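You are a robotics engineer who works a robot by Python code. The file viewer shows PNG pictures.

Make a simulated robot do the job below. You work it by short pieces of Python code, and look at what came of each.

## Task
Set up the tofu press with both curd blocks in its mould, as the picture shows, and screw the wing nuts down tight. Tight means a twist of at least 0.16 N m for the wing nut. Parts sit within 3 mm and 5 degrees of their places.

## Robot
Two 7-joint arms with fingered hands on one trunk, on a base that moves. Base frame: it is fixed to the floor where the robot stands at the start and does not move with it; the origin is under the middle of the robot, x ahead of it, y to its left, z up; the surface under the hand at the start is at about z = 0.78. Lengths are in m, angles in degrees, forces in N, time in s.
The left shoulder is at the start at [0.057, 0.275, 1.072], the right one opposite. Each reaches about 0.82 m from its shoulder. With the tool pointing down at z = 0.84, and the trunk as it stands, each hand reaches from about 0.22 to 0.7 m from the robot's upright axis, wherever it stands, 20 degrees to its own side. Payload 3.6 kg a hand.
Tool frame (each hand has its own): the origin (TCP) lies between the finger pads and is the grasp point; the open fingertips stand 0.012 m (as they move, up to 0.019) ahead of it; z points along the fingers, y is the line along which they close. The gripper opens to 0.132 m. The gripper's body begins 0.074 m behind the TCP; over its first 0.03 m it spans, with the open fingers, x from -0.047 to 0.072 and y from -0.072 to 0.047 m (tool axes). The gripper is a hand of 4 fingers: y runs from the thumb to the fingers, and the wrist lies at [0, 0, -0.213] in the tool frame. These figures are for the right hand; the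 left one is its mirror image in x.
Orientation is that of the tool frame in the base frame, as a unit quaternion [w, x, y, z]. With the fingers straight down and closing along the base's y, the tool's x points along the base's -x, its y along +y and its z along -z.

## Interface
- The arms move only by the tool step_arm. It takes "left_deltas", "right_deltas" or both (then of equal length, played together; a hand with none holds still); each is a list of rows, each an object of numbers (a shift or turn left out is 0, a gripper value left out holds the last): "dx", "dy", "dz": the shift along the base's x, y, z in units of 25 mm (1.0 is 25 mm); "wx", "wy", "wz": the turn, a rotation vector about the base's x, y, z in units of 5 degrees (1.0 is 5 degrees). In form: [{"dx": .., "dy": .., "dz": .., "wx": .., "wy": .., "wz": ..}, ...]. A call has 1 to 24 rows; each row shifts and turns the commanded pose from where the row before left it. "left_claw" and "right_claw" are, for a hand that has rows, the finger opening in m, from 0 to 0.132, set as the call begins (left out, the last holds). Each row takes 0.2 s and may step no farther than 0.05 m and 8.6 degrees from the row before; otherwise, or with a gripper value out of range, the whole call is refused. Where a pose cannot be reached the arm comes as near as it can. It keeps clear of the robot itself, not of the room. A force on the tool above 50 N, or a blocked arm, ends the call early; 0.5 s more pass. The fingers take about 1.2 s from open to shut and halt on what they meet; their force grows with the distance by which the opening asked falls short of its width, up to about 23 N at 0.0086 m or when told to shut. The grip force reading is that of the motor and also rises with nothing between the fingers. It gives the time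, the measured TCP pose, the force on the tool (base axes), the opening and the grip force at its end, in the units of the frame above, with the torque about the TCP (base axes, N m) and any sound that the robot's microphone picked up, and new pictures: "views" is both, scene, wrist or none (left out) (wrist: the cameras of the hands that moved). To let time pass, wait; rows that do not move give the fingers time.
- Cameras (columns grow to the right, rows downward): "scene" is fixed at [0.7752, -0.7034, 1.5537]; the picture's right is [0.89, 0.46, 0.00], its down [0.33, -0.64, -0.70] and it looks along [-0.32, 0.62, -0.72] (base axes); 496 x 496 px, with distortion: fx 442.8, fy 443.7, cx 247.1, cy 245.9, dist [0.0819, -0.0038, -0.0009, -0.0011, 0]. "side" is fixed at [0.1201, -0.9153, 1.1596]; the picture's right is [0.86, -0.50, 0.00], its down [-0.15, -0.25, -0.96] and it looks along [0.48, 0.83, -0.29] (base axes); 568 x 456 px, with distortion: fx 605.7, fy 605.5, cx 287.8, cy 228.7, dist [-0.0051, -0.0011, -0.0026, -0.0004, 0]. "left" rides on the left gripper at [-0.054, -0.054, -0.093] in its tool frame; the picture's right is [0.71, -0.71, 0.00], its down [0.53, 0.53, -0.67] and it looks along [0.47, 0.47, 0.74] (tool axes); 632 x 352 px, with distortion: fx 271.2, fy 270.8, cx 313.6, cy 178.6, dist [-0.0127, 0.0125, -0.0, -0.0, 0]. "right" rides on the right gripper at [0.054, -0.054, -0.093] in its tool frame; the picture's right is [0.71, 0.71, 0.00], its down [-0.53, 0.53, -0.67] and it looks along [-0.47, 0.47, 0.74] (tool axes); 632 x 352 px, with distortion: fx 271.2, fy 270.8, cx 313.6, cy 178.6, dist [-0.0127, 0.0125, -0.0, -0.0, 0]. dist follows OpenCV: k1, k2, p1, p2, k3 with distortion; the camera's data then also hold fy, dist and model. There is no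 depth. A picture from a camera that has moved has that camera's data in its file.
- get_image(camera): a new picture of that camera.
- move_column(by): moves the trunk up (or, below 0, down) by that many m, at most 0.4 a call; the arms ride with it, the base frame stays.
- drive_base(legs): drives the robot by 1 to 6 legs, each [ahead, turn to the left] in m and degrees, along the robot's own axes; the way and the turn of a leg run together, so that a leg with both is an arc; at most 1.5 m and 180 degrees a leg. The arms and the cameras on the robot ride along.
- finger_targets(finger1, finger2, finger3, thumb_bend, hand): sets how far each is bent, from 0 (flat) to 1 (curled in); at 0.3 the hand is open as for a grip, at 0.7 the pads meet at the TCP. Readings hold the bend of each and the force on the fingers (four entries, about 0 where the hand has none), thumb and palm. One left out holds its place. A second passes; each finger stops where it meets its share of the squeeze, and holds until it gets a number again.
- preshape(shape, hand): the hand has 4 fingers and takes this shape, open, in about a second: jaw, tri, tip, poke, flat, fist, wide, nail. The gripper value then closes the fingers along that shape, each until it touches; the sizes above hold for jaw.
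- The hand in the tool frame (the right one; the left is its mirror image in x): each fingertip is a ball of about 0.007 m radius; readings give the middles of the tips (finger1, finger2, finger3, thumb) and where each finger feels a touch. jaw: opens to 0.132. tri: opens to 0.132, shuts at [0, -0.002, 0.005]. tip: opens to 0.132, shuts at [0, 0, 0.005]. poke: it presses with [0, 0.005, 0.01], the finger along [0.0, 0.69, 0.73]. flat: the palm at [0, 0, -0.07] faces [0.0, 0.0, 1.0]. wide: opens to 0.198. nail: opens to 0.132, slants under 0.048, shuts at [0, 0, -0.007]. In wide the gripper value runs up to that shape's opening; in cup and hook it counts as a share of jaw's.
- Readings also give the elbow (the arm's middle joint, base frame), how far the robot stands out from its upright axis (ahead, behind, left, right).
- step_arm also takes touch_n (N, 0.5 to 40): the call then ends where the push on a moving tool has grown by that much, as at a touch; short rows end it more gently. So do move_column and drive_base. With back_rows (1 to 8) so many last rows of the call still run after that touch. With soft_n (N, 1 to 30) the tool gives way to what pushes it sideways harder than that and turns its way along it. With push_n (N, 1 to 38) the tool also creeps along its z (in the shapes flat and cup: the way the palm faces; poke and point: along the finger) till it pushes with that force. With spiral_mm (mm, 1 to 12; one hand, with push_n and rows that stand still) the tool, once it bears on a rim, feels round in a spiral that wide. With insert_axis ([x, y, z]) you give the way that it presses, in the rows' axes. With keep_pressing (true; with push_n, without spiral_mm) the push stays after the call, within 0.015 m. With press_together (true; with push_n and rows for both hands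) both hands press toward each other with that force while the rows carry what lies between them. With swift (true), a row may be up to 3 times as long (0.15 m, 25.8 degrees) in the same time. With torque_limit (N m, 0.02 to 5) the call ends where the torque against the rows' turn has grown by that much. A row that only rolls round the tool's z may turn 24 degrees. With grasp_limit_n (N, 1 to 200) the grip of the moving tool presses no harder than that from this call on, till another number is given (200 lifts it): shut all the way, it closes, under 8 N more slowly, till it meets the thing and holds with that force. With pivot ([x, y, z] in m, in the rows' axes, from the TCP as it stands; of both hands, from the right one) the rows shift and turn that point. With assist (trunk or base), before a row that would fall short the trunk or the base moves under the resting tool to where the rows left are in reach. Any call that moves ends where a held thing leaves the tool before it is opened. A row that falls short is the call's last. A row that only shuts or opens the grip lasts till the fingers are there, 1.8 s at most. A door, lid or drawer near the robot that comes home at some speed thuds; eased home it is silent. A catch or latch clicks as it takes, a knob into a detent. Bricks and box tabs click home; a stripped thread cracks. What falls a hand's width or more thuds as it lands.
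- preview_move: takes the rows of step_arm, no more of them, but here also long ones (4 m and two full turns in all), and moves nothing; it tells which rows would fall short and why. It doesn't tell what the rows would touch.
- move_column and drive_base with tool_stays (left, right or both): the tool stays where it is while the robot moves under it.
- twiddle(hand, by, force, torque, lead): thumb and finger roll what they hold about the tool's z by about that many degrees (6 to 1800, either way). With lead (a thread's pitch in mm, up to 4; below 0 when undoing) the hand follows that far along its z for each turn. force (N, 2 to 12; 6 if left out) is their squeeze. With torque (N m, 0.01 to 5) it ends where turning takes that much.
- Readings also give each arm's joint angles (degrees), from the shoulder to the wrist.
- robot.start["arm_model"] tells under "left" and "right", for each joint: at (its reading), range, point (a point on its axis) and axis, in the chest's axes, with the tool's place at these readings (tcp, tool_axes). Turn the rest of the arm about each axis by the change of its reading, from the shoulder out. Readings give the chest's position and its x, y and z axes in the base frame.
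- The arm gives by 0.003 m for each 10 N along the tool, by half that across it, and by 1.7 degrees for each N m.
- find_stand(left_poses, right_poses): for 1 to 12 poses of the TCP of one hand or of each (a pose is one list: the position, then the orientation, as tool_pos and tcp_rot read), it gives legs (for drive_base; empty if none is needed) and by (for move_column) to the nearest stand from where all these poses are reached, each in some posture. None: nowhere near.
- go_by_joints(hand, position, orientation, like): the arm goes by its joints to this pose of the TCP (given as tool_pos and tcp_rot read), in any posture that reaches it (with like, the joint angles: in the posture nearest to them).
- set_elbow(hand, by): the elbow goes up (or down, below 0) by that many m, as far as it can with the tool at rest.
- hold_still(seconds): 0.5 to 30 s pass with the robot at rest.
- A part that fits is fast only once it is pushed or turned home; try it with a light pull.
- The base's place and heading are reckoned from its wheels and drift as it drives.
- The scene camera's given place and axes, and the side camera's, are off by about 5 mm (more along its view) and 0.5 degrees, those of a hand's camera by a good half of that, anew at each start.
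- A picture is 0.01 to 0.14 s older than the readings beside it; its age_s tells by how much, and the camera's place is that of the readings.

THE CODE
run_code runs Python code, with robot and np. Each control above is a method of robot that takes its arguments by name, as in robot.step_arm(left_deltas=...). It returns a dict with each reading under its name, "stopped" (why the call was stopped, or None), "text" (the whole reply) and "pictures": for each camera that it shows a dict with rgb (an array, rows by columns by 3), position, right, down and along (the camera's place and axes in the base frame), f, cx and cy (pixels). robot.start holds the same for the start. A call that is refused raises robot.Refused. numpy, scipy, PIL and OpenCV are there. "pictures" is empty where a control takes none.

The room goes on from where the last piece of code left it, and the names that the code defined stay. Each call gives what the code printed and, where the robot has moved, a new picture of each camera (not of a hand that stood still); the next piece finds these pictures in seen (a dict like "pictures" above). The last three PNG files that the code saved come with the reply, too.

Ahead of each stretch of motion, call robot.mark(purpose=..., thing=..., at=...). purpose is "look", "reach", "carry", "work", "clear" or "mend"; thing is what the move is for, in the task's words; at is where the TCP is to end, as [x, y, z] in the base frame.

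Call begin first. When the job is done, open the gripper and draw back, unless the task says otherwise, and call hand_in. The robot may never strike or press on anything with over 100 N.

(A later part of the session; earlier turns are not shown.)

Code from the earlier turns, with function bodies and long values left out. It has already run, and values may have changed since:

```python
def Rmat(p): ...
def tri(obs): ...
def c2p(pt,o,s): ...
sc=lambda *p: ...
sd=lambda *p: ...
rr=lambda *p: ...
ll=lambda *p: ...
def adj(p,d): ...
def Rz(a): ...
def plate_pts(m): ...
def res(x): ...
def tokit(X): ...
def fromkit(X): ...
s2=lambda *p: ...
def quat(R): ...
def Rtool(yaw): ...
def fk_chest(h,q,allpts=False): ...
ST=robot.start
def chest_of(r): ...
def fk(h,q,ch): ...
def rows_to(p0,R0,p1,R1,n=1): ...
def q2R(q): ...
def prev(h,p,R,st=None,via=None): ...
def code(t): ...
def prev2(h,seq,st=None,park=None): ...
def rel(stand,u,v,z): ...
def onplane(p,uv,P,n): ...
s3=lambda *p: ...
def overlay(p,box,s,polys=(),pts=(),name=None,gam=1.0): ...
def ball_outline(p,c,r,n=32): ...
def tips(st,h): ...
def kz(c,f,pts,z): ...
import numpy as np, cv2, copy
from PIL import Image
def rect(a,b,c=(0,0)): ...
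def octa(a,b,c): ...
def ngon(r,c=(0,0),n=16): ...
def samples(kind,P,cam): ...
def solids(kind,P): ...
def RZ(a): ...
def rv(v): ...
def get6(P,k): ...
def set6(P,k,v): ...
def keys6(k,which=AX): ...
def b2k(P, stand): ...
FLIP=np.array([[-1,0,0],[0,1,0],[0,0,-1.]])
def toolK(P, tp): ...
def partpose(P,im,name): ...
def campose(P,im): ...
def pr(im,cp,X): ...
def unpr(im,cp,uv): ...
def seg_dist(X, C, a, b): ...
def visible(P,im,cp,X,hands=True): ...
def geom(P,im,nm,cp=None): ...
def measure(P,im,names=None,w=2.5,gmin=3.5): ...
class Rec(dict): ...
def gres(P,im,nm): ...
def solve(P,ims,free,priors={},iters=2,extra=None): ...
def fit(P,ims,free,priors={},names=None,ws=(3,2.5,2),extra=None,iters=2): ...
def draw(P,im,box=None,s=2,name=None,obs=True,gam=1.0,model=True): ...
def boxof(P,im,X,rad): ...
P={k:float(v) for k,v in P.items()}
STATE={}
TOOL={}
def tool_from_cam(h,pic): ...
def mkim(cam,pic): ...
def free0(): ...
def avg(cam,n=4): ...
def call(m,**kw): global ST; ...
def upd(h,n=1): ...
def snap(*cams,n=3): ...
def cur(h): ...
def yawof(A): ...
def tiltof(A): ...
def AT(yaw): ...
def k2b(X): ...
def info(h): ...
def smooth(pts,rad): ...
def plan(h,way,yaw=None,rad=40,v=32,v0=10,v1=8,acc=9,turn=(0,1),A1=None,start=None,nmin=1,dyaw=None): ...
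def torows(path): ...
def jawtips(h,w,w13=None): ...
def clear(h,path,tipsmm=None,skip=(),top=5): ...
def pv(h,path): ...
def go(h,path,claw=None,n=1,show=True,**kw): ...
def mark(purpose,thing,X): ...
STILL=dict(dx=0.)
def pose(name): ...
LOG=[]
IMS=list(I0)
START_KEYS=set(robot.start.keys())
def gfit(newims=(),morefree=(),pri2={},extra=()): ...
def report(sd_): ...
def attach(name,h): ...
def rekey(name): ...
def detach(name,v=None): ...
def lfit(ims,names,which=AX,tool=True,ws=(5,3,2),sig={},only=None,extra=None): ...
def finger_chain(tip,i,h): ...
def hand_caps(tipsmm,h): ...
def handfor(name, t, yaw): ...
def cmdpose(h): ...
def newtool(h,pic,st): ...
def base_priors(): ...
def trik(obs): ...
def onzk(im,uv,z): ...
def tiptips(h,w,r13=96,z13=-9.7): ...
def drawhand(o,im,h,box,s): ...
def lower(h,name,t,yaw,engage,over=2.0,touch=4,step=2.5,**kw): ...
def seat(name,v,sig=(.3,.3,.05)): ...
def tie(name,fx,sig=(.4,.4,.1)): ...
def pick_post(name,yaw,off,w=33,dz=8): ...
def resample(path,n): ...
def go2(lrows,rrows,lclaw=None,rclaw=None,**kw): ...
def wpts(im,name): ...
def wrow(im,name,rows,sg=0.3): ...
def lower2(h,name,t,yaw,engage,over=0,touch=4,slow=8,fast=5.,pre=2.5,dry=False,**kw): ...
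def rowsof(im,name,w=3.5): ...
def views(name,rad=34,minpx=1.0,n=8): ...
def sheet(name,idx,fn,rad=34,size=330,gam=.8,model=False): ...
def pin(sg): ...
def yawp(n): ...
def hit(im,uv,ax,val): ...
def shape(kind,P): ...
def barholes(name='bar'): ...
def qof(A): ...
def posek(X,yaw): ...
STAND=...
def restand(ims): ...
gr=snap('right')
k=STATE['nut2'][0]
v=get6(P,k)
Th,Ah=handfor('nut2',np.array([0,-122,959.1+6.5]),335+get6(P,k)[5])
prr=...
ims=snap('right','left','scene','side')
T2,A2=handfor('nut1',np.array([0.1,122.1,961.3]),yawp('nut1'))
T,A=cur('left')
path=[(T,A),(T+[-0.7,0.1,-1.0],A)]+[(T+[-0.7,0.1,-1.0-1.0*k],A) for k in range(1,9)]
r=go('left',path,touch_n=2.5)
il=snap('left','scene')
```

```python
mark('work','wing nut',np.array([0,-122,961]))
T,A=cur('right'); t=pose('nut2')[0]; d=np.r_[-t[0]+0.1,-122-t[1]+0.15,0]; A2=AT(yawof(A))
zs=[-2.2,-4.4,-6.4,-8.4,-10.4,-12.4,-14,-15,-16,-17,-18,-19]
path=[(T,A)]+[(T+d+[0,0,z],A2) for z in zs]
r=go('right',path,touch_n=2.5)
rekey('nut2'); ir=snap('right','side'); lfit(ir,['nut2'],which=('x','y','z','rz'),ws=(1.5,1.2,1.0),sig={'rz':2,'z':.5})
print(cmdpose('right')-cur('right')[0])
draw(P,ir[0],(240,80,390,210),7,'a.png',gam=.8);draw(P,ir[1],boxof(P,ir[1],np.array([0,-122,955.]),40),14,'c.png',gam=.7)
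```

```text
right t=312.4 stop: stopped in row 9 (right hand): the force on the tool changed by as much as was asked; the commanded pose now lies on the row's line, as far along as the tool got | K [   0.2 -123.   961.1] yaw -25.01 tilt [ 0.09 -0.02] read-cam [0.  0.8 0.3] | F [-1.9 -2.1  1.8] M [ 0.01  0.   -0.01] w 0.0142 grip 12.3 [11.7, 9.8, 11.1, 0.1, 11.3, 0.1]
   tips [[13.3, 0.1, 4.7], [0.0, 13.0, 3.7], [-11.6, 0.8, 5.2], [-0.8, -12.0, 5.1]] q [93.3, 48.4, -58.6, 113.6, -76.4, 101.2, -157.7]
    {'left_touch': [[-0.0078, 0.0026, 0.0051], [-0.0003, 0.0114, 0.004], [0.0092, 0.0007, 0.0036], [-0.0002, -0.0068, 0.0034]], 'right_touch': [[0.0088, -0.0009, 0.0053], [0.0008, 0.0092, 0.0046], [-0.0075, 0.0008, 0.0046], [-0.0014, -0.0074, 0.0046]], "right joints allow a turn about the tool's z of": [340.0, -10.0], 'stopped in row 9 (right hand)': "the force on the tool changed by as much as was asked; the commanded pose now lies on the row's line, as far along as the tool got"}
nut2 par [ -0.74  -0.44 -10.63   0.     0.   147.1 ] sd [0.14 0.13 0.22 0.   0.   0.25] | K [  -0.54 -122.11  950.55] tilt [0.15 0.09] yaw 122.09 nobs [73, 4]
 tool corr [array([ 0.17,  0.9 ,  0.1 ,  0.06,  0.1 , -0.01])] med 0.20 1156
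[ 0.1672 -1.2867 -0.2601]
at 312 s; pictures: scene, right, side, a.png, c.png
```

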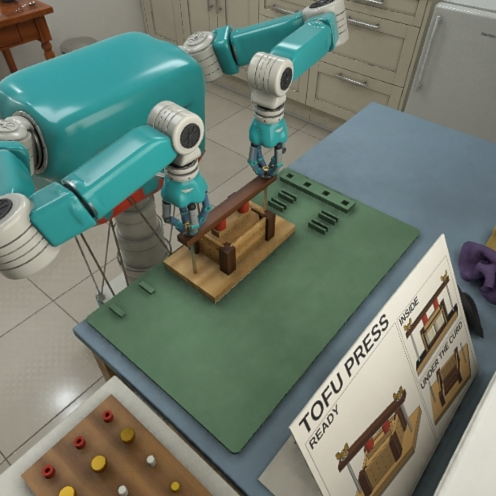

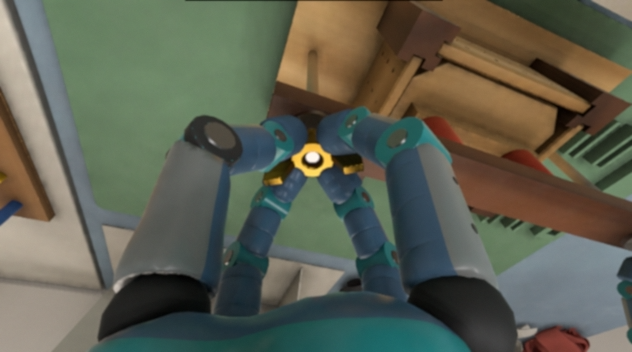

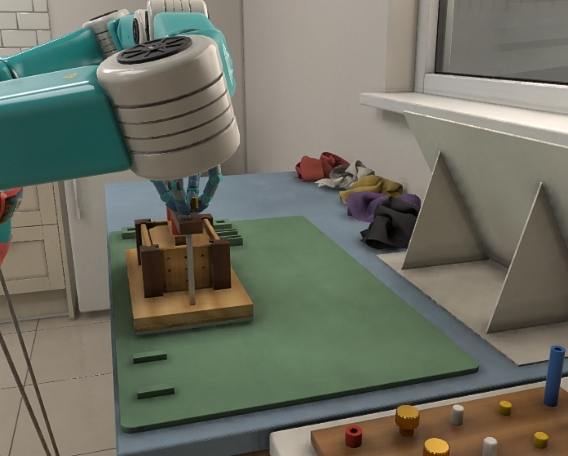

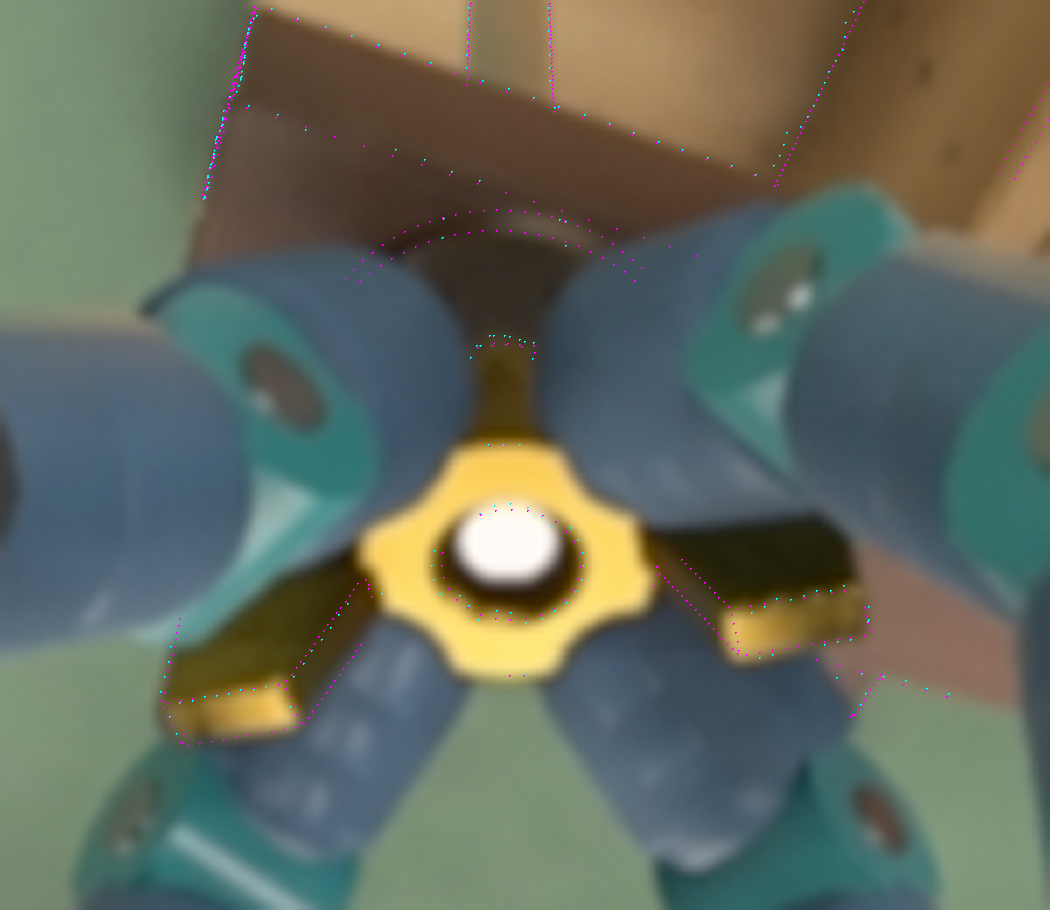

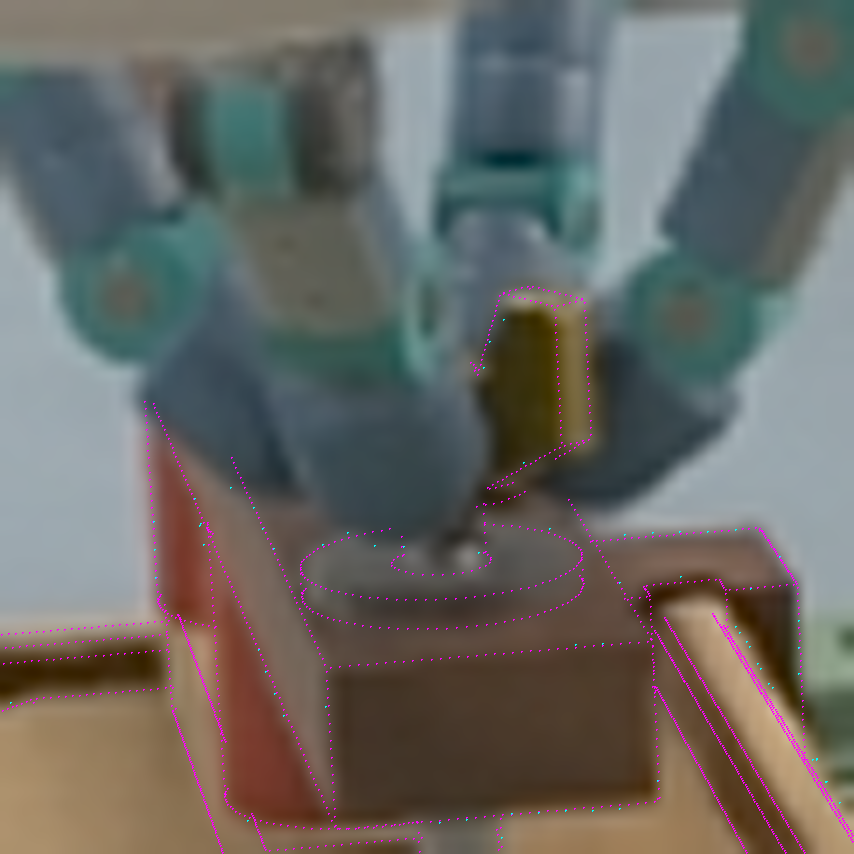

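```python
STUD={'left':np.array([0,122.]),'right':np.array([0,-122.])}; NUT={'left':'nut1','right':'nut2'}
def rollrows(h,ang,step=24,off=None,dz=0,shift=(0,0),ramp=True):
    n=int(np.ceil(abs(ang)/step+(0.8 if ramp else 0)-1e-9)); w=np.ones(n)
    if ramp and n>2: w[0]=w[-1]=0.6
    f=np.r_[0,np.cumsum(w)]/w.sum(); T,A=cur(h); o=np.zeros(3) if off is None else np.r_[off[:2],0]
    return torows([(T+o-RZ(ang*x)@o+np.r_[shift,dz]*x,RZ(ang*x)@A) for x in f])
def nutoff(h): return pose(NUT[h])[0]-cur(h)[0]
print(nutoff('left'),nutoff('right'))
oL=(cur('left')[1]@FLIP)@np.array([-0.3,1.4,0]); oR=(cur('right')[1]@FLIP)@np.array([-0.6,-0.3,0])
lr_=rollrows('left',-318,16,oL); rr_=rollrows('right',-318,16,oR,shift=(-0.2,-0.1)); print(len(lr_))
print(robot.preview_move(left_deltas=lr_,right_deltas=rr_)['text'].split('\n')[0])
mark('work','wing nuts',np.array([0,-122,960]))
try:
    r=go2(lr_,rr_,push_n=3,torque_limit=0.12); print(r['text'][:50]); print([l for l in r['text'].split('\n') if not l.startswith(('left_','right_'))])
except robot.Refused as e: print('refused',e)
```

```text
[  0.1672  -1.8253 -12.0372] [ -0.8776  -0.0605 -10.6293]
21
every row is in reach
left t=317.1 stop: None | K [ -0.8 121.4 960.6] yaw -152.91 tilt [-0.1   0.22] read-cam [0.1 0.4 0.6] | F [ 2.  -3.8  2.8] M [0.01 0.01 0.05] w 0.0149 grip 11.9 [9.7, 12.6, 11.3, 0.1, 8.4, 0.0]
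   tips [[-12.1, -1.3, 4.2], [-0.3, 12.3, 3.7], [12.2, 0.0, 4.2], [0.0, -11.4, 3.9]] q [85.0, 43.2, -47.7, 113.6, -81.3, 110.9, -154.3]
    {'left_touch': [[-0.0083, 0.0016, 0.0041], [-0.0002, 0.0091, 0.0034], [0.0093, -0.0013, 0.0044], [0.0001, -0.008, 0.0044]], 'right_touch': [[0.0087, 0.0007, 0.0048], [0.0012, 0.0096, 0.0042], [-0.0078, 0.0001, 0.0048], [-0.0009, -0.0088, 0.0052]], "left joints allow a turn about the tool's z of": [10.0, -330.0], "right joints allow a turn about the tool's z of": [20.0, -330.0]}
right t=317.1 stop: None | K [  -0.2 -123.2  959.3] yaw 16.79 tilt [ 0.08 -0.12] read-cam [ 0.5  0.1 -0.2] | F [-1.  -1.6  2.8] M [-0.01  0.01  0.09] w 0.0142 grip 12.2 [12.2, 10.2, 10.9, 0.0, 10.9, 0.0]
   tips [[13.3, 0.1, 4.7], [0.0, 13.0, 3.7], [-11.6, 0.8, 5.2], [-0.8, -12.0, 5.1]] q [113.7, 54.3, -84.7, 114.2, -66.1, 81.8, 154.2]
    {'left_touch': [[-0.0083, 0.0016, 0.0041], [-0.0002, 0.0091, 0.0034], [0.0093, -0.0013, 0.0044], [0.0001, -0.008, 0.0044]], 'right_touch': [[0.0087, 0.0007, 0.0048], [0.0012, 0.0096, 0.0042], [-0.0078, 0.0001, 0.0048], [-0.0009, -0.0088, 0.0052]], "left joints allow a turn about the tool's z of": [10.0, -330.0], "right joints allow a turn about the tool's z of": [20.0, -330.0]}
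clock: 317.1
left_tool_pos: [0.4463, 0.0549, 0.961
['clock: 317.1', "left joints allow a turn about the tool's z of: [10.0, -330.0]", "right joints allow a turn about the tool's z of: [20.0, -330.0]", 'trunk travel left (down, up): [-0.323, 0.353]', 'robot x, y, heading: [0.0466, 0.0228, -13.0]', 'stands out: [0.436, 0.252, 0.459, 0.465]', 'chest position: [0.0607, 0.0171, 1.0455]', 'chest axes: [[0.9714, -0.2236, -0.0803], [0.2243, 0.9745, 0.0006], [0.0781, -0.0186, 0.9968]]']
at 317 s; pictures: scene, right, left, side
```

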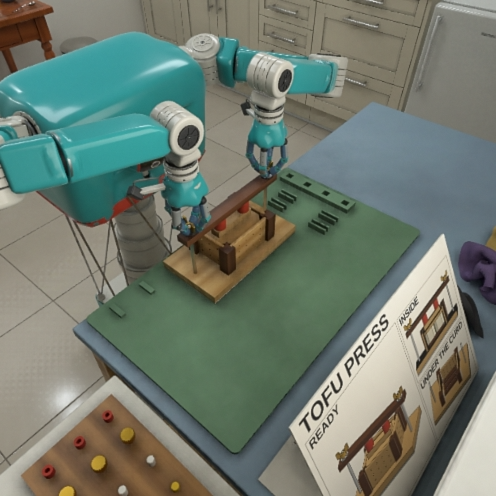

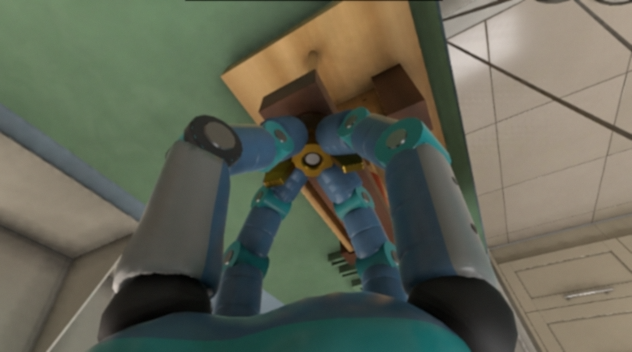

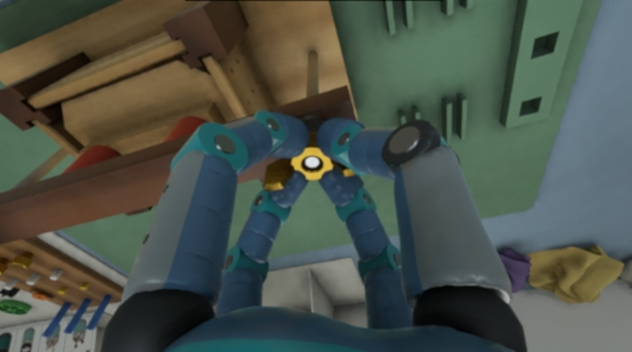

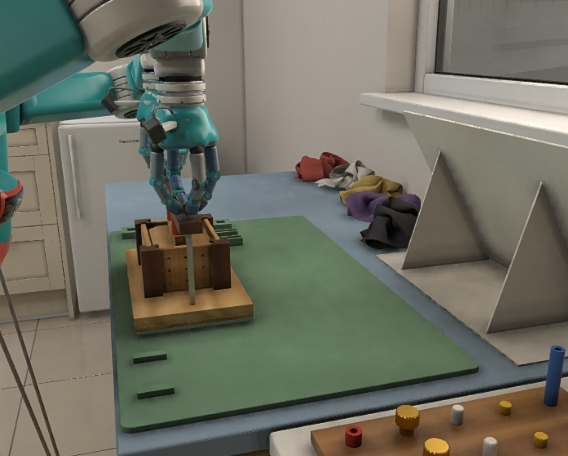

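```python
def tipgap(im,name):
    # height of the stud's tip over the hub's top, from the picture
    pass
rekey('nut1'); rekey('nut2'); ims=snap('left','right','scene','side')
lfit(ims,['nut1','nut2'],which=('x','y','z','rz'),ws=(2,1.5,1.2,1.0),sig={'rz':4,'z':.7})
print(cmdpose('left')-cur('left')[0],cmdpose('right')-cur('right')[0])
draw(P,ims[0],(240,80,390,210),7,'a.png',gam=.8);draw(P,ims[1],(240,80,390,210),7,'b.png',gam=.8);draw(P,ims[3],boxof(P,ims[3],np.array([0,-122,955.]),40),14,'c.png',gam=.7)
print(ST['left_elbow'],ST['right_elbow'])
```

```text
nut1 par [  0.08   1.79 -11.53   0.     0.    45.61] sd [0.23 0.25 0.36 0.   0.   0.64] | K [  0.42 120.65 949.01] tilt [-0.08  0.18] yaw -107.36 nobs [35, 0, 1, 3]
nut2 par [ -0.01  -0.38 -10.93   0.     0.   149.94] sd [0.17 0.15 0.26 0.   0.   0.27] | K [   0.24 -122.15  948.69] tilt [ 0.07 -0.02] yaw 166.86 nobs [0, 65, 2, 8]
 tool corr [array([ 0.51,  0.91, -0.09,  0.01, -0.04, -0.06]), array([ 0.3 ,  1.43,  0.35, -0.01,  0.1 ,  0.13])] med 0.20 1518
[-1.2458  0.5924 -1.5382] [ 0.5477 -0.6538 -0.6942]
[0.4712, 0.3267, 1.0671] [0.2562, -0.4366, 1.2038]
at 317 s; pictures: scene, side, a.png, b.png, c.png
```

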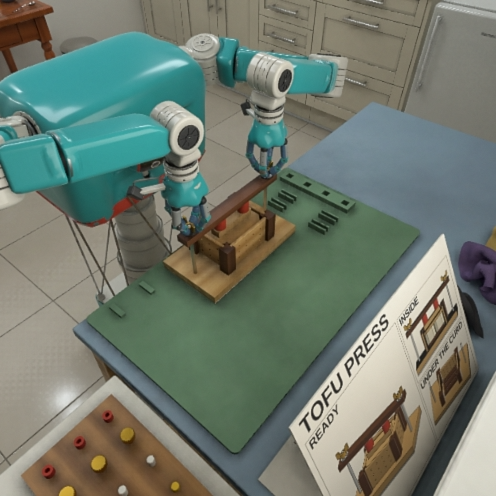

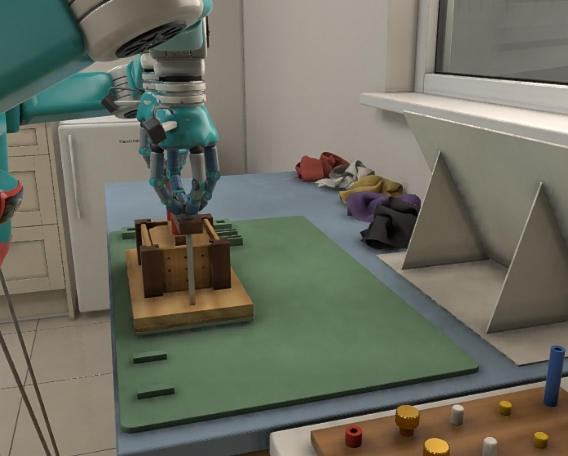

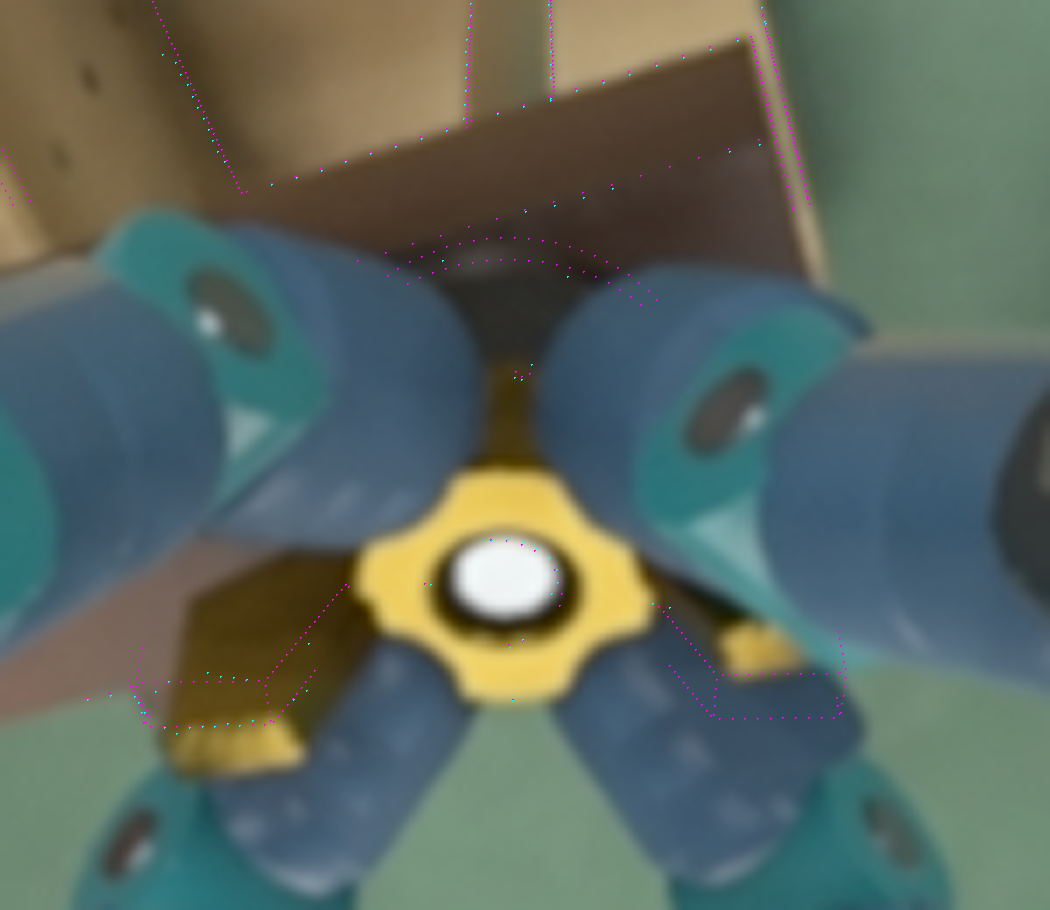

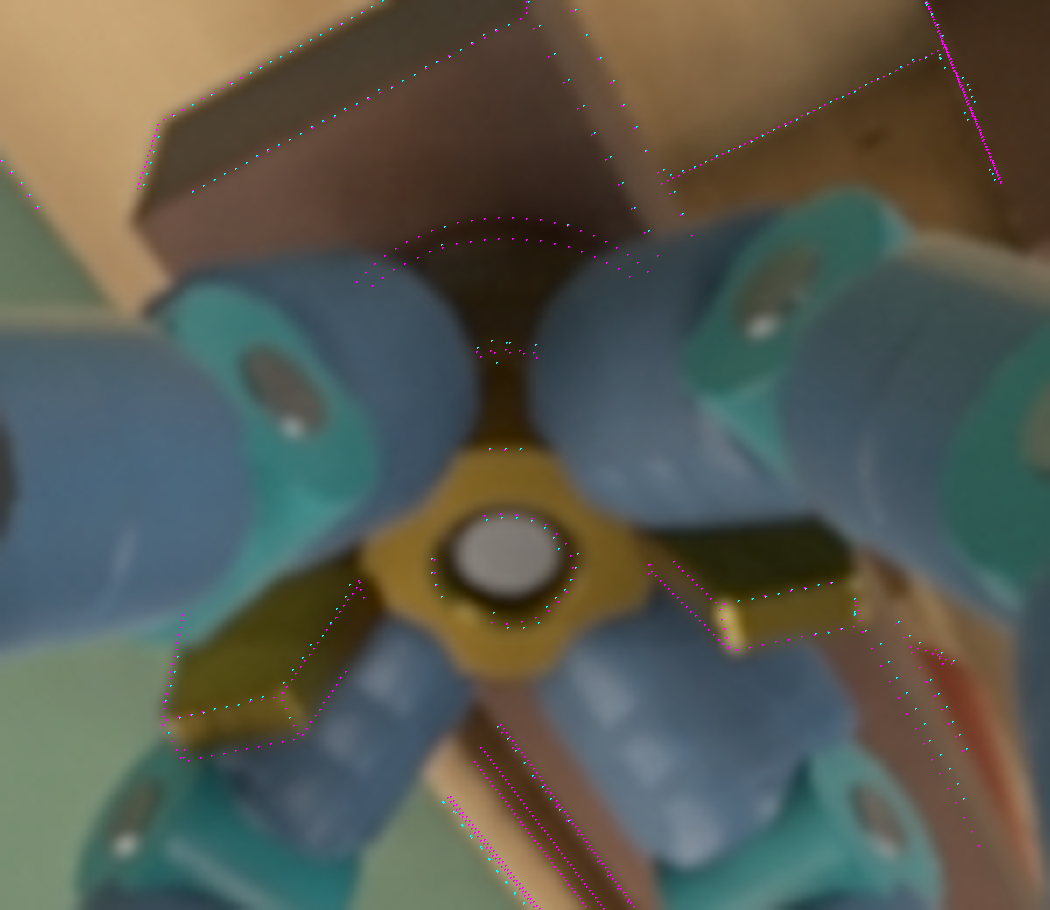

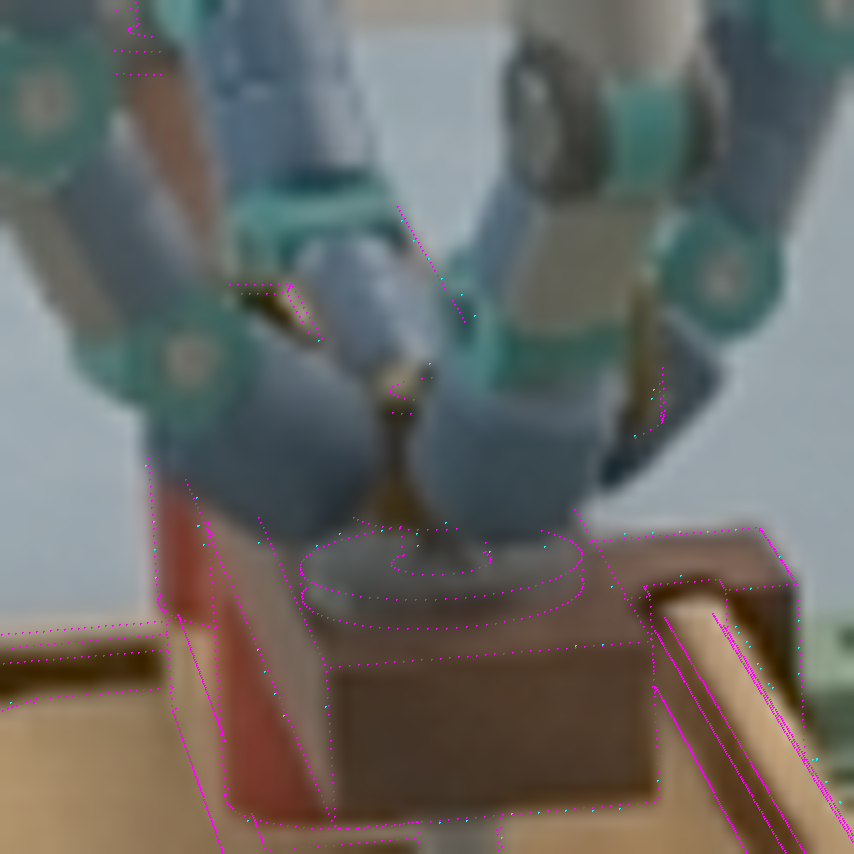

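```python
k=STATE['nut1'][0]; v=get6(P,k); v[:2]=[0,0.8]; v[5]=59; set6(P,k,v); lfit(ims[:1],['nut1'],which=('x','y','z','rz'),ws=(2,1.5,1.2,1.0),sig={'rz':4,'z':.7},tool=False)
for h in ('left','right'):
    t=pose(NUT[h])[0]; seat(NUT[h],[*STUD[h],t[2],0,0,yawp(NUT[h])]); print(h,get6(P,STATE[NUT[h]][0]))
def inhand(h): return (yawp(NUT[h])-yawof(cur(h)[1]))%90
def rewind(want=50,up=12.4,claw=52,hands=('left','right'),base=270):
    rows={}
    for h in hands:
        T,A=cur(h); c=(cmdpose(h)+T)/2; R_=base+(inhand(h)-want+45)%90-45
        tz=max(pose(NUT[h])[0][2]+up,WZ[h]+12.9)
        d=np.r_[STUD[h],tz]-c; rows[h]=[STILL]+rollrows(h,R_,24,None,dz=d[2],shift=d[:2]); print(h,'rewind %.1f'%R_,d.round(1),len(rows[h]))
    if len(hands)==2: return go2(rows['left'],rows['right'],lclaw=claw,rclaw=claw)
    return go(hands[0],rows[hands[0]],claw=claw)
def looknuts(show=True,hands=('left','right'),extra=()):
    for h in hands:
        k=STATE[NUT[h]][0]; detach(NUT[h],get6(P,k))
    ims=snap(*hands,'scene','side'); lfit(ims,[NUT[h] for h in hands],which=('z','rz'),ws=(4,2.5,1.5,1.2),sig={'rz':8,'z':1.5})
    for h in hands: print(h,'hand-stud',(cur(h)[0]-pose(NUT[h])[0]).round(1),'in hand %.1f'%inhand(h))
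    if show:
        o=[draw(P,im,(225,75,405,215),4,gam=.75) for im in ims[:len(hands)]]; Image.fromarray(np.hstack(o)).save('a.png')
    return ims
WZ={'left':943.4,'right':943.4}
r=rewind(); ims=looknuts()
```

```text
nut1 par [ -0.33   1.09 -11.44   0.     0.    58.22] sd [0.28 0.42 0.54 0.   0.   0.59] | K [  0.48 121.46 949.09] tilt [-0.08  0.18] yaw -94.75 nobs [30]
left [  0.     122.     949.0947   0.       0.     -94.7492]
right [   0.     -122.      948.6864    0.        0.      166.8612]
left rewind 278.2 [ 0.9 -0.6  1.7] 14
right rewind 279.9 [-0.4  0.1  1.8] 14
left t=322.4 stop: None | K [  0.1 122.  959.7] yaw 125.27 tilt [0.1  0.07] read-cam [0.3 0.2 0.6] | F [0.2 0.3 0.2] M [-0.02 -0.   -0.02] w 0.0523 grip 0.0 [0.1, 0.0, 0.0, 0.0, 0.0, 0.0]
   tips [[-32.8, -0.4, 5.9], [-0.1, 31.7, 5.6], [34.0, 0.0, 5.0], [-0.2, -32.5, 5.2]] q [111.8, 54.7, -82.6, 114.1, -66.9, 83.5, 115.9]
    {"left joints allow a turn about the tool's z of": [290.0, -60.0], "right joints allow a turn about the tool's z of": [300.0, -50.0]}
right t=322.4 stop: None | K [  -0.3 -123.2  960.5] yaw -63.08 tilt [-0.03  0.09] read-cam [-0.   0.4 -0.1] | F [-0.9 -0.7  0.2] M [-0.01  0.01 -0.03] w 0.0519 grip 0.0 [0.0, 0.0, 0.0, 0.0, 0.0, 0.0]
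   tips [[33.3, 0.2, 5.1], [-0.3, 31.8, 5.6], [-31.6, -0.3, 5.7], [0.6, -32.0, 4.9]] q [94.9, 49.0, -60.8, 113.7, -75.6, 99.6, -120.0]
    {"left joints allow a turn about the tool's z of": [290.0, -60.0], "right joints allow a turn about the tool's z of": [300.0, -50.0]}
nut1 par [  0.   122.   948.97   0.     0.   -94.21] sd [0.   0.   0.16 0.   0.   0.2 ] | K [  0.   122.   948.97] tilt [-0.  0.] yaw -94.21 nobs [140, 0, 3, 0]
nut2 par [   0.   -122.    949.34    0.      0.    165.29] sd [0.   0.   0.13 0.   0.   0.16] | K [   0.   -122.    949.34] tilt [-0.  0.] yaw 165.29 nobs [0, 170, 2, 23]
 tool corr [array([ 1.03,  1.29,  0.33, -0.02,  0.  ,  0.01]), array([ 1.62,  1.69, -0.87, -0.  , -0.02,  0.07])] med 0.20 1557
left hand-stud [ 1.2  1.3 11.1] in hand 50.5
right hand-stud [ 1.3  0.5 10.3] in hand 48.3
at 322 s; pictures: scene, right, left, side, a.png
```

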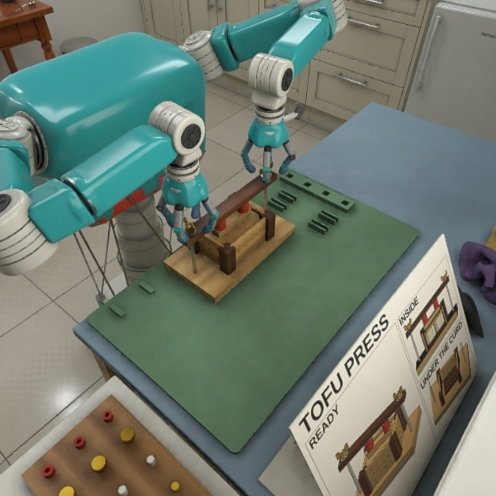

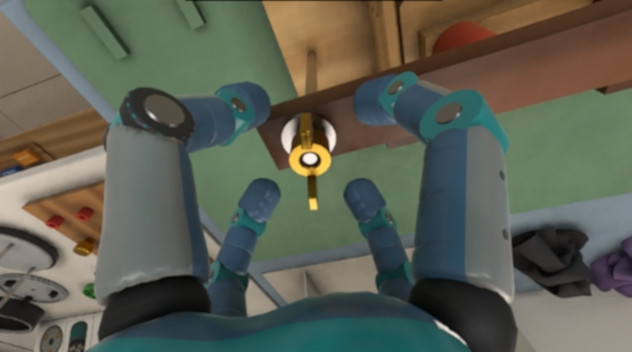

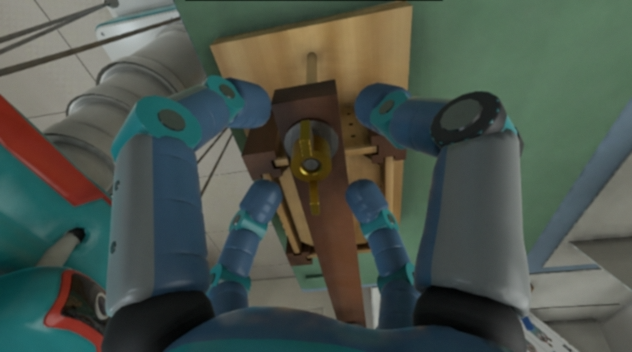

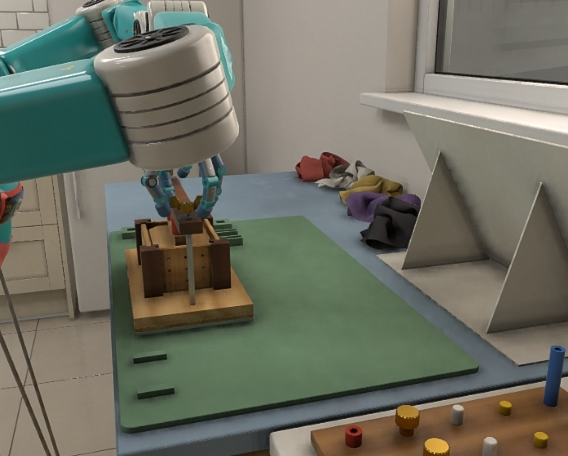

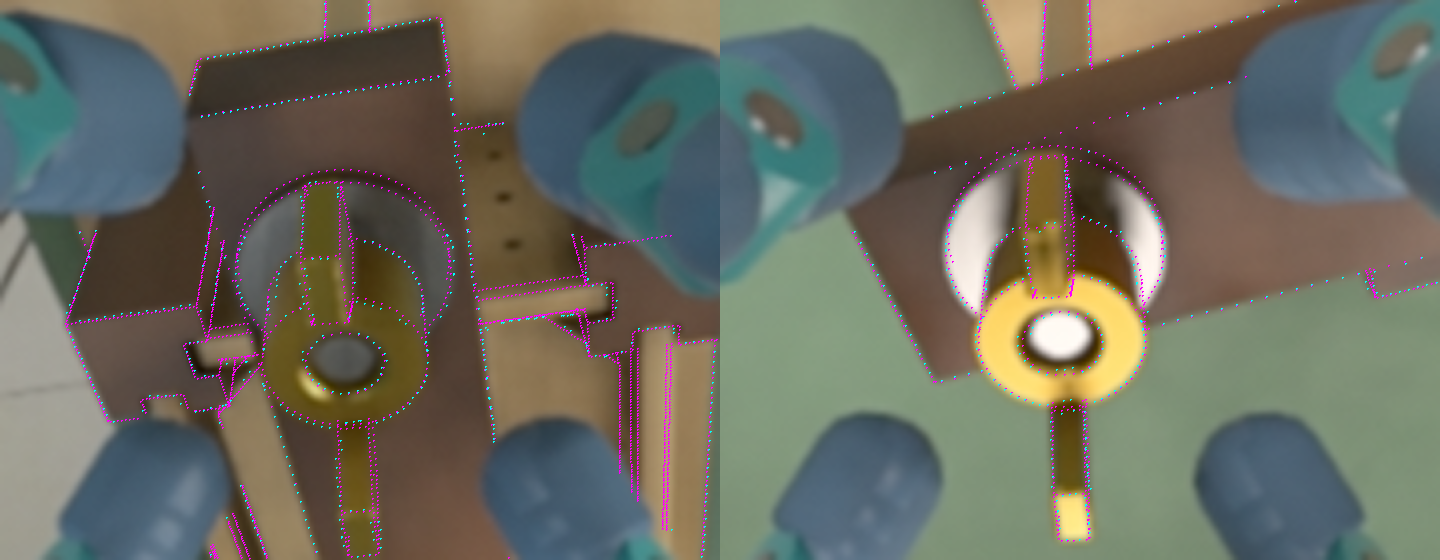

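```python
def shiftstand(d):
    R,c=b2k(P,STAND); dc=-R.T@np.r_[d,0]; P[STAND+'.x']+=dc[0]; P[STAND+'.y']+=dc[1]
    done=set()
    for tp in [im['tool'][h] for im in IMS for h in im['tool']]+list(TOOL.values()):
        if tp['stand']==STAND and tp['key'] not in done: done.add(tp['key']); P[tp['key']+'.x']-=d[0]; P[tp['key']+'.y']-=d[1]
shiftstand(np.array([1.0,1.2])); print(cur('left')[0],cur('right')[0])
def stroke(ang=279,hands=('left','right'),tl=0.15,step=24,lim=12,**kw):
    rows={}; y0={}; ih={}
    for h in hands:
        T,A=cur(h); y0[h]=yawof(A); ih[h]=inhand(h); d=STUD[h]-T[:2]; a=ang[h] if isinstance(ang,dict) else ang
        rows[h]=[STILL]+rollrows(h,-a,step,None,dz=-1.25*a/360,shift=d*0.8)
    if len(hands)==2: r=go2(rows['left'],rows['right'],lclaw=0,rclaw=0,grasp_limit_n=lim,torque_limit=tl,**kw)
    else: r=go(hands[0],rows[hands[0]],claw=0,grasp_limit_n=lim,torque_limit=tl,**kw)
    for h in hands:
        a=(y0[h]-yawof(cur(h)[1])+10)%360-10; turn=max(0,a-(59-ih[h])); v=get6(P,STATE[NUT[h]][0]); v[5]-=turn; v[2]-=1.25*turn/360; detach(NUT[h],v); print(h,'hand turned %.1f'%a,'nut z %.2f'%v[2])
    return r
r=stroke()
if not r['stopped']:
    r=rewind(); ims=looknuts()
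```

```text
[  1.1767 123.3062 960.0455] [   1.281  -121.5103  959.6012]
left t=327.2 stop: None | K [ -0.1 122.5 958.5] yaw -153.90 tilt [0.08 0.2 ] read-cam [ 0.7 -0.1  0.4] | F [-1.5  2.1 -0.9] M [0.02 0.   0.04] w 0.0133 grip 10.5 [9.0, 6.6, 8.7, 0.0, 8.4, 0.0]
   tips [[-13.3, 0.2, 4.3], [-0.2, 13.2, 4.8], [13.4, 0.5, 5.4], [-0.4, -11.4, 5.0]] q [93.0, 48.5, -59.0, 113.9, -76.8, 101.0, -157.0]
    {'left_touch': [[-0.0091, -0.0008, 0.0053], [0.0015, 0.0086, 0.0045], [0.0092, -0.0014, 0.0048], [-0.0013, -0.008, 0.0047]], 'right_touch': [[0.0083, -0.0012, 0.0046], [-0.0003, 0.0074, 0.0051], [-0.009, 0.0007, 0.0047], [0.001, -0.0102, 0.0051]], "left joints allow a turn about the tool's z of": [10.0, -340.0], "right joints allow a turn about the tool's z of": [60.0, -330.0]}
right t=327.2 stop: None | K [  -0.3 -121.2  959.4] yaw 18.10 tilt [ 0.17 -0.24] read-cam [ 0.1 -0.5  0.3] | F [ 2.  -1.1  0. ] M [-0.    0.01  0.03] w 0.0146 grip 8.3 [8.5, 7.5, 8.2, 0.0, 8.8, 0.0]
   tips [[12.1, 0.2, 4.5], [0.1, 11.6, 4.4], [-13.2, 0.1, 4.9], [-0.2, -14.0, 4.6]] q [117.6, 54.6, -90.0, 114.8, -64.4, 77.9, 151.7]
    {'left_touch': [[-0.0091, -0.0008, 0.0053], [0.0015, 0.0086, 0.0045], [0.0092, -0.0014, 0.0048], [-0.0013, -0.008, 0.0047]], 'right_touch': [[0.0083, -0.0012, 0.0046], [-0.0003, 0.0074, 0.0051], [-0.009, 0.0007, 0.0047], [0.001, -0.0102, 0.0051]], "left joints allow a turn about the tool's z of": [10.0, -340.0], "right joints allow a turn about the tool's z of": [60.0, -330.0]}
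left hand turned 279.2 nut z 948.03
right hand turned 278.9 nut z 948.41
left rewind 279.0 [ 0.2 -0.5  1.7] 14
right rewind 279.0 [ 0.3 -0.6  1.8] 14
left t=331.6 stop: None | K [ -0.2 122.9 959.6] yaw 125.53 tilt [-0.1  -0.06] read-cam [-0.9  0.2 -0.2] | F [ 0.2  0.  -0.6] M [ 0.01  0.02 -0.01] w 0.0516 grip 0.0 [0.1, 0.1, 0.0, 0.0, 0.1, 0.0]
   tips [[-32.0, 0.0, 4.9], [0.3, 33.2, 5.1], [31.5, 0.2, 5.5], [0.3, -32.7, 5.8]] q [116.6, 54.9, -88.3, 114.5, -64.6, 79.4, 114.8]
    {"left joints allow a turn about the tool's z of": [290.0, -100.0], "right joints allow a turn about the tool's z of": [300.0, -50.0]}
right t=331.6 stop: None | K [  -0.5 -123.4  960.3] yaw -62.81 tilt [-0.12  0.22] read-cam [ 0.4  0.3 -0.1] | F [-0.2  0.5 -0.6] M [ 0.01 -0.02 -0.01] w 0.0531 grip 0.2 [0.0, 0.0, 0.0, 0.0, 0.0, 0.1]
   tips [[32.1, -0.4, 4.0], [-0.7, 32.9, 5.2], [-33.6, -0.7, 5.3], [-0.1, -32.9, 5.1]] q [94.1, 48.9, -59.6, 114.0, -75.9, 100.5, -119.9]
    {"left joints allow a turn about the tool's z of": [290.0, -100.0], "right joints allow a turn about the tool's z of": [300.0, -50.0]}
nut1 par [   0.    122.    948.37    0.      0.   -366.34] sd [0.   0.   0.13 0.   0.   0.23] | K [  0.   122.   948.37] tilt [-0.  0.] yaw -6.34 nobs [221, 0, 2, 0]
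nut2 par [   0.   -122.    948.19    0.      0.   -103.67] sd [0.   0.   0.12 0.   0.   0.19] | K [   0.   -122.    948.19] tilt [-0.  0.] yaw -103.67 nobs [0, 208, 11, 10]
 tool corr [array([-0.41, -1.08,  0.55, -0.01,  0.01,  0.  ]), array([ 0.73,  0.2 , -0.32,  0.03, -0.05, -0.  ])] med 0.20 1538
left hand-stud [-0.6 -0.2 11.8] in hand 48.1
right hand-stud [ 0.2 -1.2 11.8] in hand 49.2
at 332 s; pictures: scene, side, a.png
```

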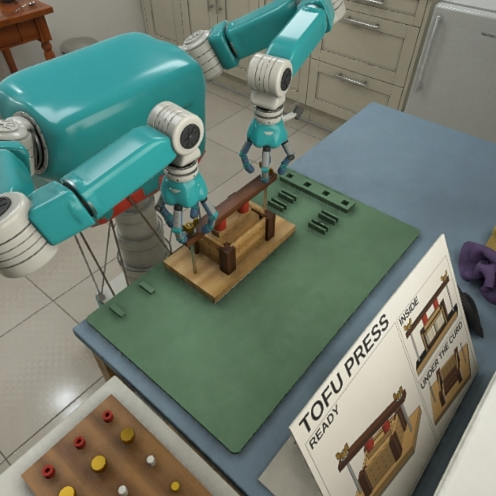

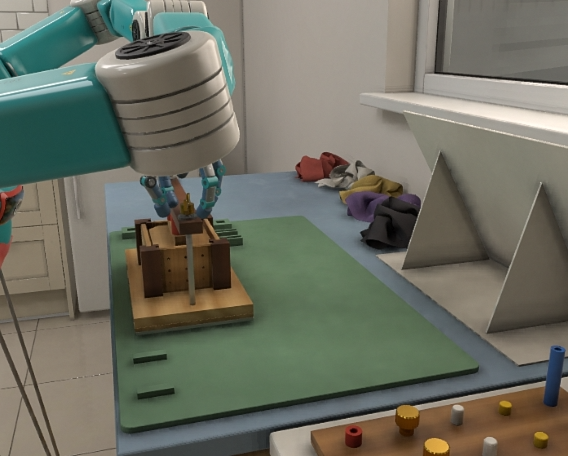

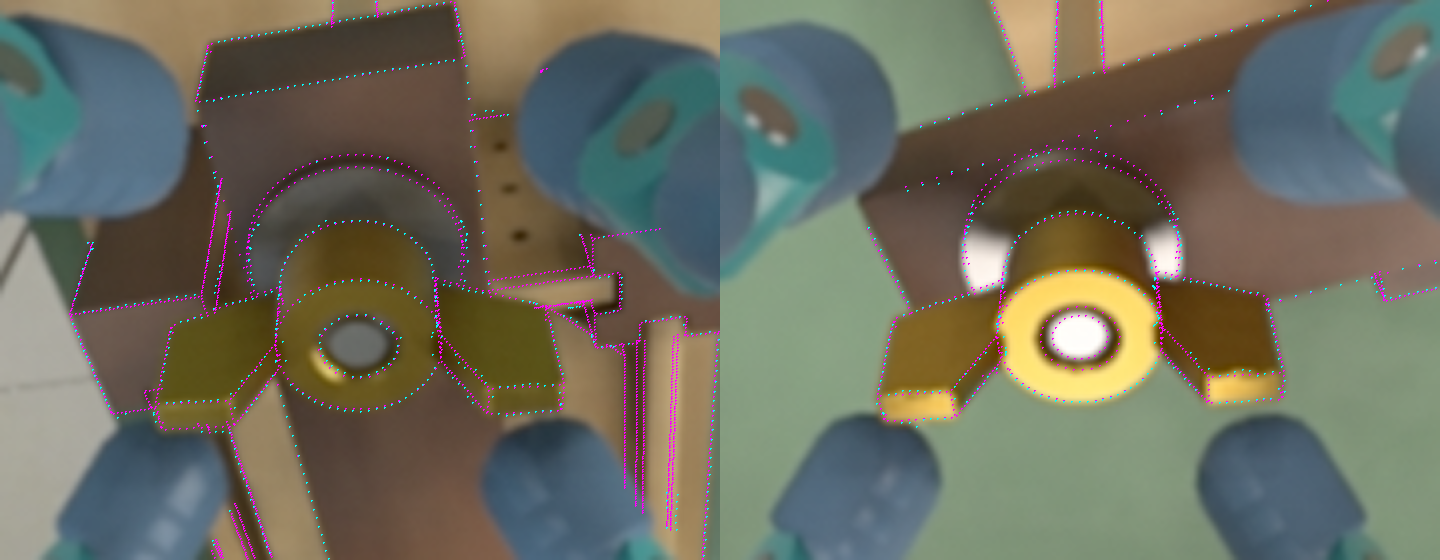

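```python
def cycle(ang=279,tl=0.15):
    z0={h:pose(NUT[h])[0][2] for h in NUT}
    r=stroke(ang,tl=tl)
    if r['stopped']: print('STOPPED',r['stopped']); return False
    r=rewind()
    if r['stopped']: print('STOPPED in rewind',r['stopped']); return False
    ims=looknuts()
    return all(abs(inhand(h)-50)<8 and np.linalg.norm((cur(h)[0]-pose(NUT[h])[0])[:2])<2.6 and pose(NUT[h])[0][2]<z0[h]-0.1 for h in NUT)
_info=info
def info(h):
    T,A=cur(h); R,c=b2k(P,STAND)
    print(' ',h,'t=%.1f'%ST['clock'],'stop:',ST['stopped'],'K',T.round(1),'yaw %.1f'%yawof(A),'F',(R@ST[h+'_wrist_force']).round(1),'M',(R@ST[h+'_wrist_torque']).round(2),'grip',ST[h+'_grip_force'],ST[h+'_finger forces'],'q7',ST[h+'_joint angles'][6],{k:v for k,v in LOG[-1][2].items() if k not in START_KEYS and 'touch' not in k and 'allow' not in k})
for a in (262,279,279):
    ok=cycle(a); print('ok',ok)
    if not ok: break
```

```text
left t=336.6 stop: None K [ -0.4 122.5 958.3] yaw -136.7 F [-0.8 -1.6  0.4] M [ 0.03 -0.01  0.05] grip 12.2 [10.0, 11.1, 10.3, 0.0, 11.3, 0.0] q7 -140.0 {}
  right t=336.6 stop: None K [   1.7 -122.2  959.7] yaw 34.9 F [ 4.6 -0.4  0.4] M [ 0.   -0.01  0.02] grip 12.1 [11.1, 8.4, 13.9, 0.0, 10.2, 0.1] q7 135.8 {}
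left hand turned 262.2 nut z 947.50
right hand turned 262.3 nut z 947.31
left rewind 279.0 [ 0.5 -0.5  1. ] 14
right rewind 279.0 [-1.  -0.3  0.4] 14
  left t=341.4 stop: None K [ -0.6 121.6 959.7] yaw 142.4 F [-0.4  0.1  0.3] M [-0.02 -0.    0.01] grip 0.0 [0.0, 0.1, 0.0, 0.0, 0.0, 0.0] q7 131.7 {}
  right t=341.4 stop: None K [  -1.7 -121.2  959.8] yaw -45.8 F [-0.4  1.   0.5] M [-0.03  0.03  0.02] grip 0.1 [0.0, 0.0, 0.0, 0.1, 0.0, 0.0] q7 -136.2 {}
nut1 par [   0.    122.    947.57    0.      0.   -619.04] sd [0.   0.   0.18 0.   0.   0.16] | K [  0.   122.   947.57] tilt [-0.  0.] yaw 100.96 nobs [160, 0, 2, 0]
nut2 par [   0.   -122.    947.38    0.      0.   -356.75] sd [0.   0.   0.13 0.   0.   0.14] | K [   0.   -122.    947.38] tilt [-0.  0.] yaw 3.25 nobs [0, 139, 1, 26]
 tool corr [array([ 0.34, -0.42,  0.54, -0.02,  0.01,  0.04]), array([ 0.33, -0.19, -0.28, -0.03, -0.03, -0.13])] med 0.22 1610
left hand-stud [-0.3 -0.8 12.7] in hand 48.5
right hand-stud [-1.4  0.6 12.2] in hand 49.2
ok True
  left t=346.5 stop: None K [  0.4 122.9 960.2] yaw -136.8 F [-0.1 -0.4  0.6] M [0.02 0.01 0.02] grip 8.9 [6.9, 9.1, 8.5, 0.0, 6.5, 0.0] q7 -140.1 {}
  right t=346.5 stop: None K [   0.4 -123.   957.7] yaw 35.1 F [ 0.1 -0.3  1. ] M [-0.    0.01  0.  ] grip 8.2 [9.5, 7.1, 6.7, 0.0, 8.6, 0.1] q7 134.6 {}
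left hand turned 279.2 nut z 946.63
right hand turned 279.0 nut z 946.45
left rewind 279.0 [-0.  -0.7 -0.6] 14
right rewind 279.0 [-0.1  0.7  0.9] 14
  left t=350.8 stop: None K [  0.1 121.2 958. ] yaw 142.6 F [ 0.7 -0.3 -0.2] M [-0.03 -0.03 -0.06] grip 0.0 [0.1, 0.0, 0.0, 0.0, 0.0, 0.1] q7 132.2 {}
  right t=350.8 stop: None K [   0.3 -121.9  959.1] yaw -45.9 F [ 0.  -0.2 -0.9] M [0.02 0.04 0.01] grip 0.1 [0.1, 0.0, 0.1, 0.1, 0.1, 0.1] q7 -136.8 {}
nut1 par [   0.    122.    946.84    0.      0.   -886.79] sd [0.   0.   0.12 0.   0.   0.25] | K [  0.   122.   946.84] tilt [-0.  0.] yaw -166.79 nobs [194, 0, 4, 0]
nut2 par [   0.   -122.    946.57    0.      0.   -627.86] sd [0.   0.   0.11 0.   0.   0.19] | K [   0.   -122.    946.57] tilt [-0.  0.] yaw 92.14 nobs [0, 212, 6, 6]
 tool corr [array([-0.53, -0.77, -0.12,  0.01,  0.07, -0.01]), array([ 0.18,  0.46, -0.23, -0.02, -0.01, -0.04])] med 0.21 1695
left hand-stud [-0.5 -1.6 11. ] in hand 50.6
right hand-stud [ 0.5  0.5 12.3] in hand 48.1
ok True
  left t=356.0 stop: None K [ -0.  121.8 956.5] yaw -137.0 F [-1.  -2.4 -0.2] M [-0.01  0.03  0.01] grip 11.9 [12.2, 11.5, 10.0, 0.0, 12.2, 0.0] q7 -140.5 {}
  right t=356.0 stop: None K [  -0.5 -121.8  957.9] yaw 35.2 F [2.  0.2 0.3] M [0.02 0.04 0.02] grip 11.9 [12.3, 11.6, 12.7, 0.0, 10.1, 0.1] q7 134.8 {}
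left hand turned 279.6 nut z 945.90
right hand turned 278.8 nut z 945.64
left rewind 279.0 [-0.3 -0.4  1.5] 14
right rewind 279.0 [ 0.2 -0.5 -0.1] 14
  left t=360.3 stop: None K [  1.2 122.3 958.1] yaw 142.4 F [-1.   0.6 -0.4] M [ 0.   -0.02  0.03] grip 0.1 [0.0, 0.0, 0.0, 0.0, 0.0, 0.1] q7 131.6 {}
  right t=360.3 stop: None K [   0.3 -121.4  957.8] yaw -45.9 F [-1.2 -0.6  0.5] M [-0.04  0.01  0.01] grip 0.1 [0.1, 0.0, 0.1, 0.1, 0.0, 0.0] q7 -136.6 {}
nut1 par [    0.     122.     945.98     0.       0.   -1158.4 ] sd [0.   0.   0.14 0.   0.   0.19] | K [  0.   122.   945.98] tilt [-0.  0.] yaw -78.40 nobs [149, 0, 3, 0]
nut2 par [   0.   -122.    945.54    0.      0.   -896.46] sd [0.   0.   0.12 0.   0.   0.14] | K [   0.   -122.    945.54] tilt [-0.  0.] yaw -176.46 nobs [0, 143, 3, 25]
 tool corr [array([-0.65, -0.25,  0.22, -0.04, -0.03,  0.06]), array([-0.36,  0.05,  0.04, -0.04,  0.03,  0.  ])] med 0.23 1684
left hand-stud [ 0.5  0.1 12.4] in hand 49.1
right hand-stud [-0.1  0.6 12.3] in hand 49.5
ok True
at 360 s; pictures: scene, right, left, side, a.png
```

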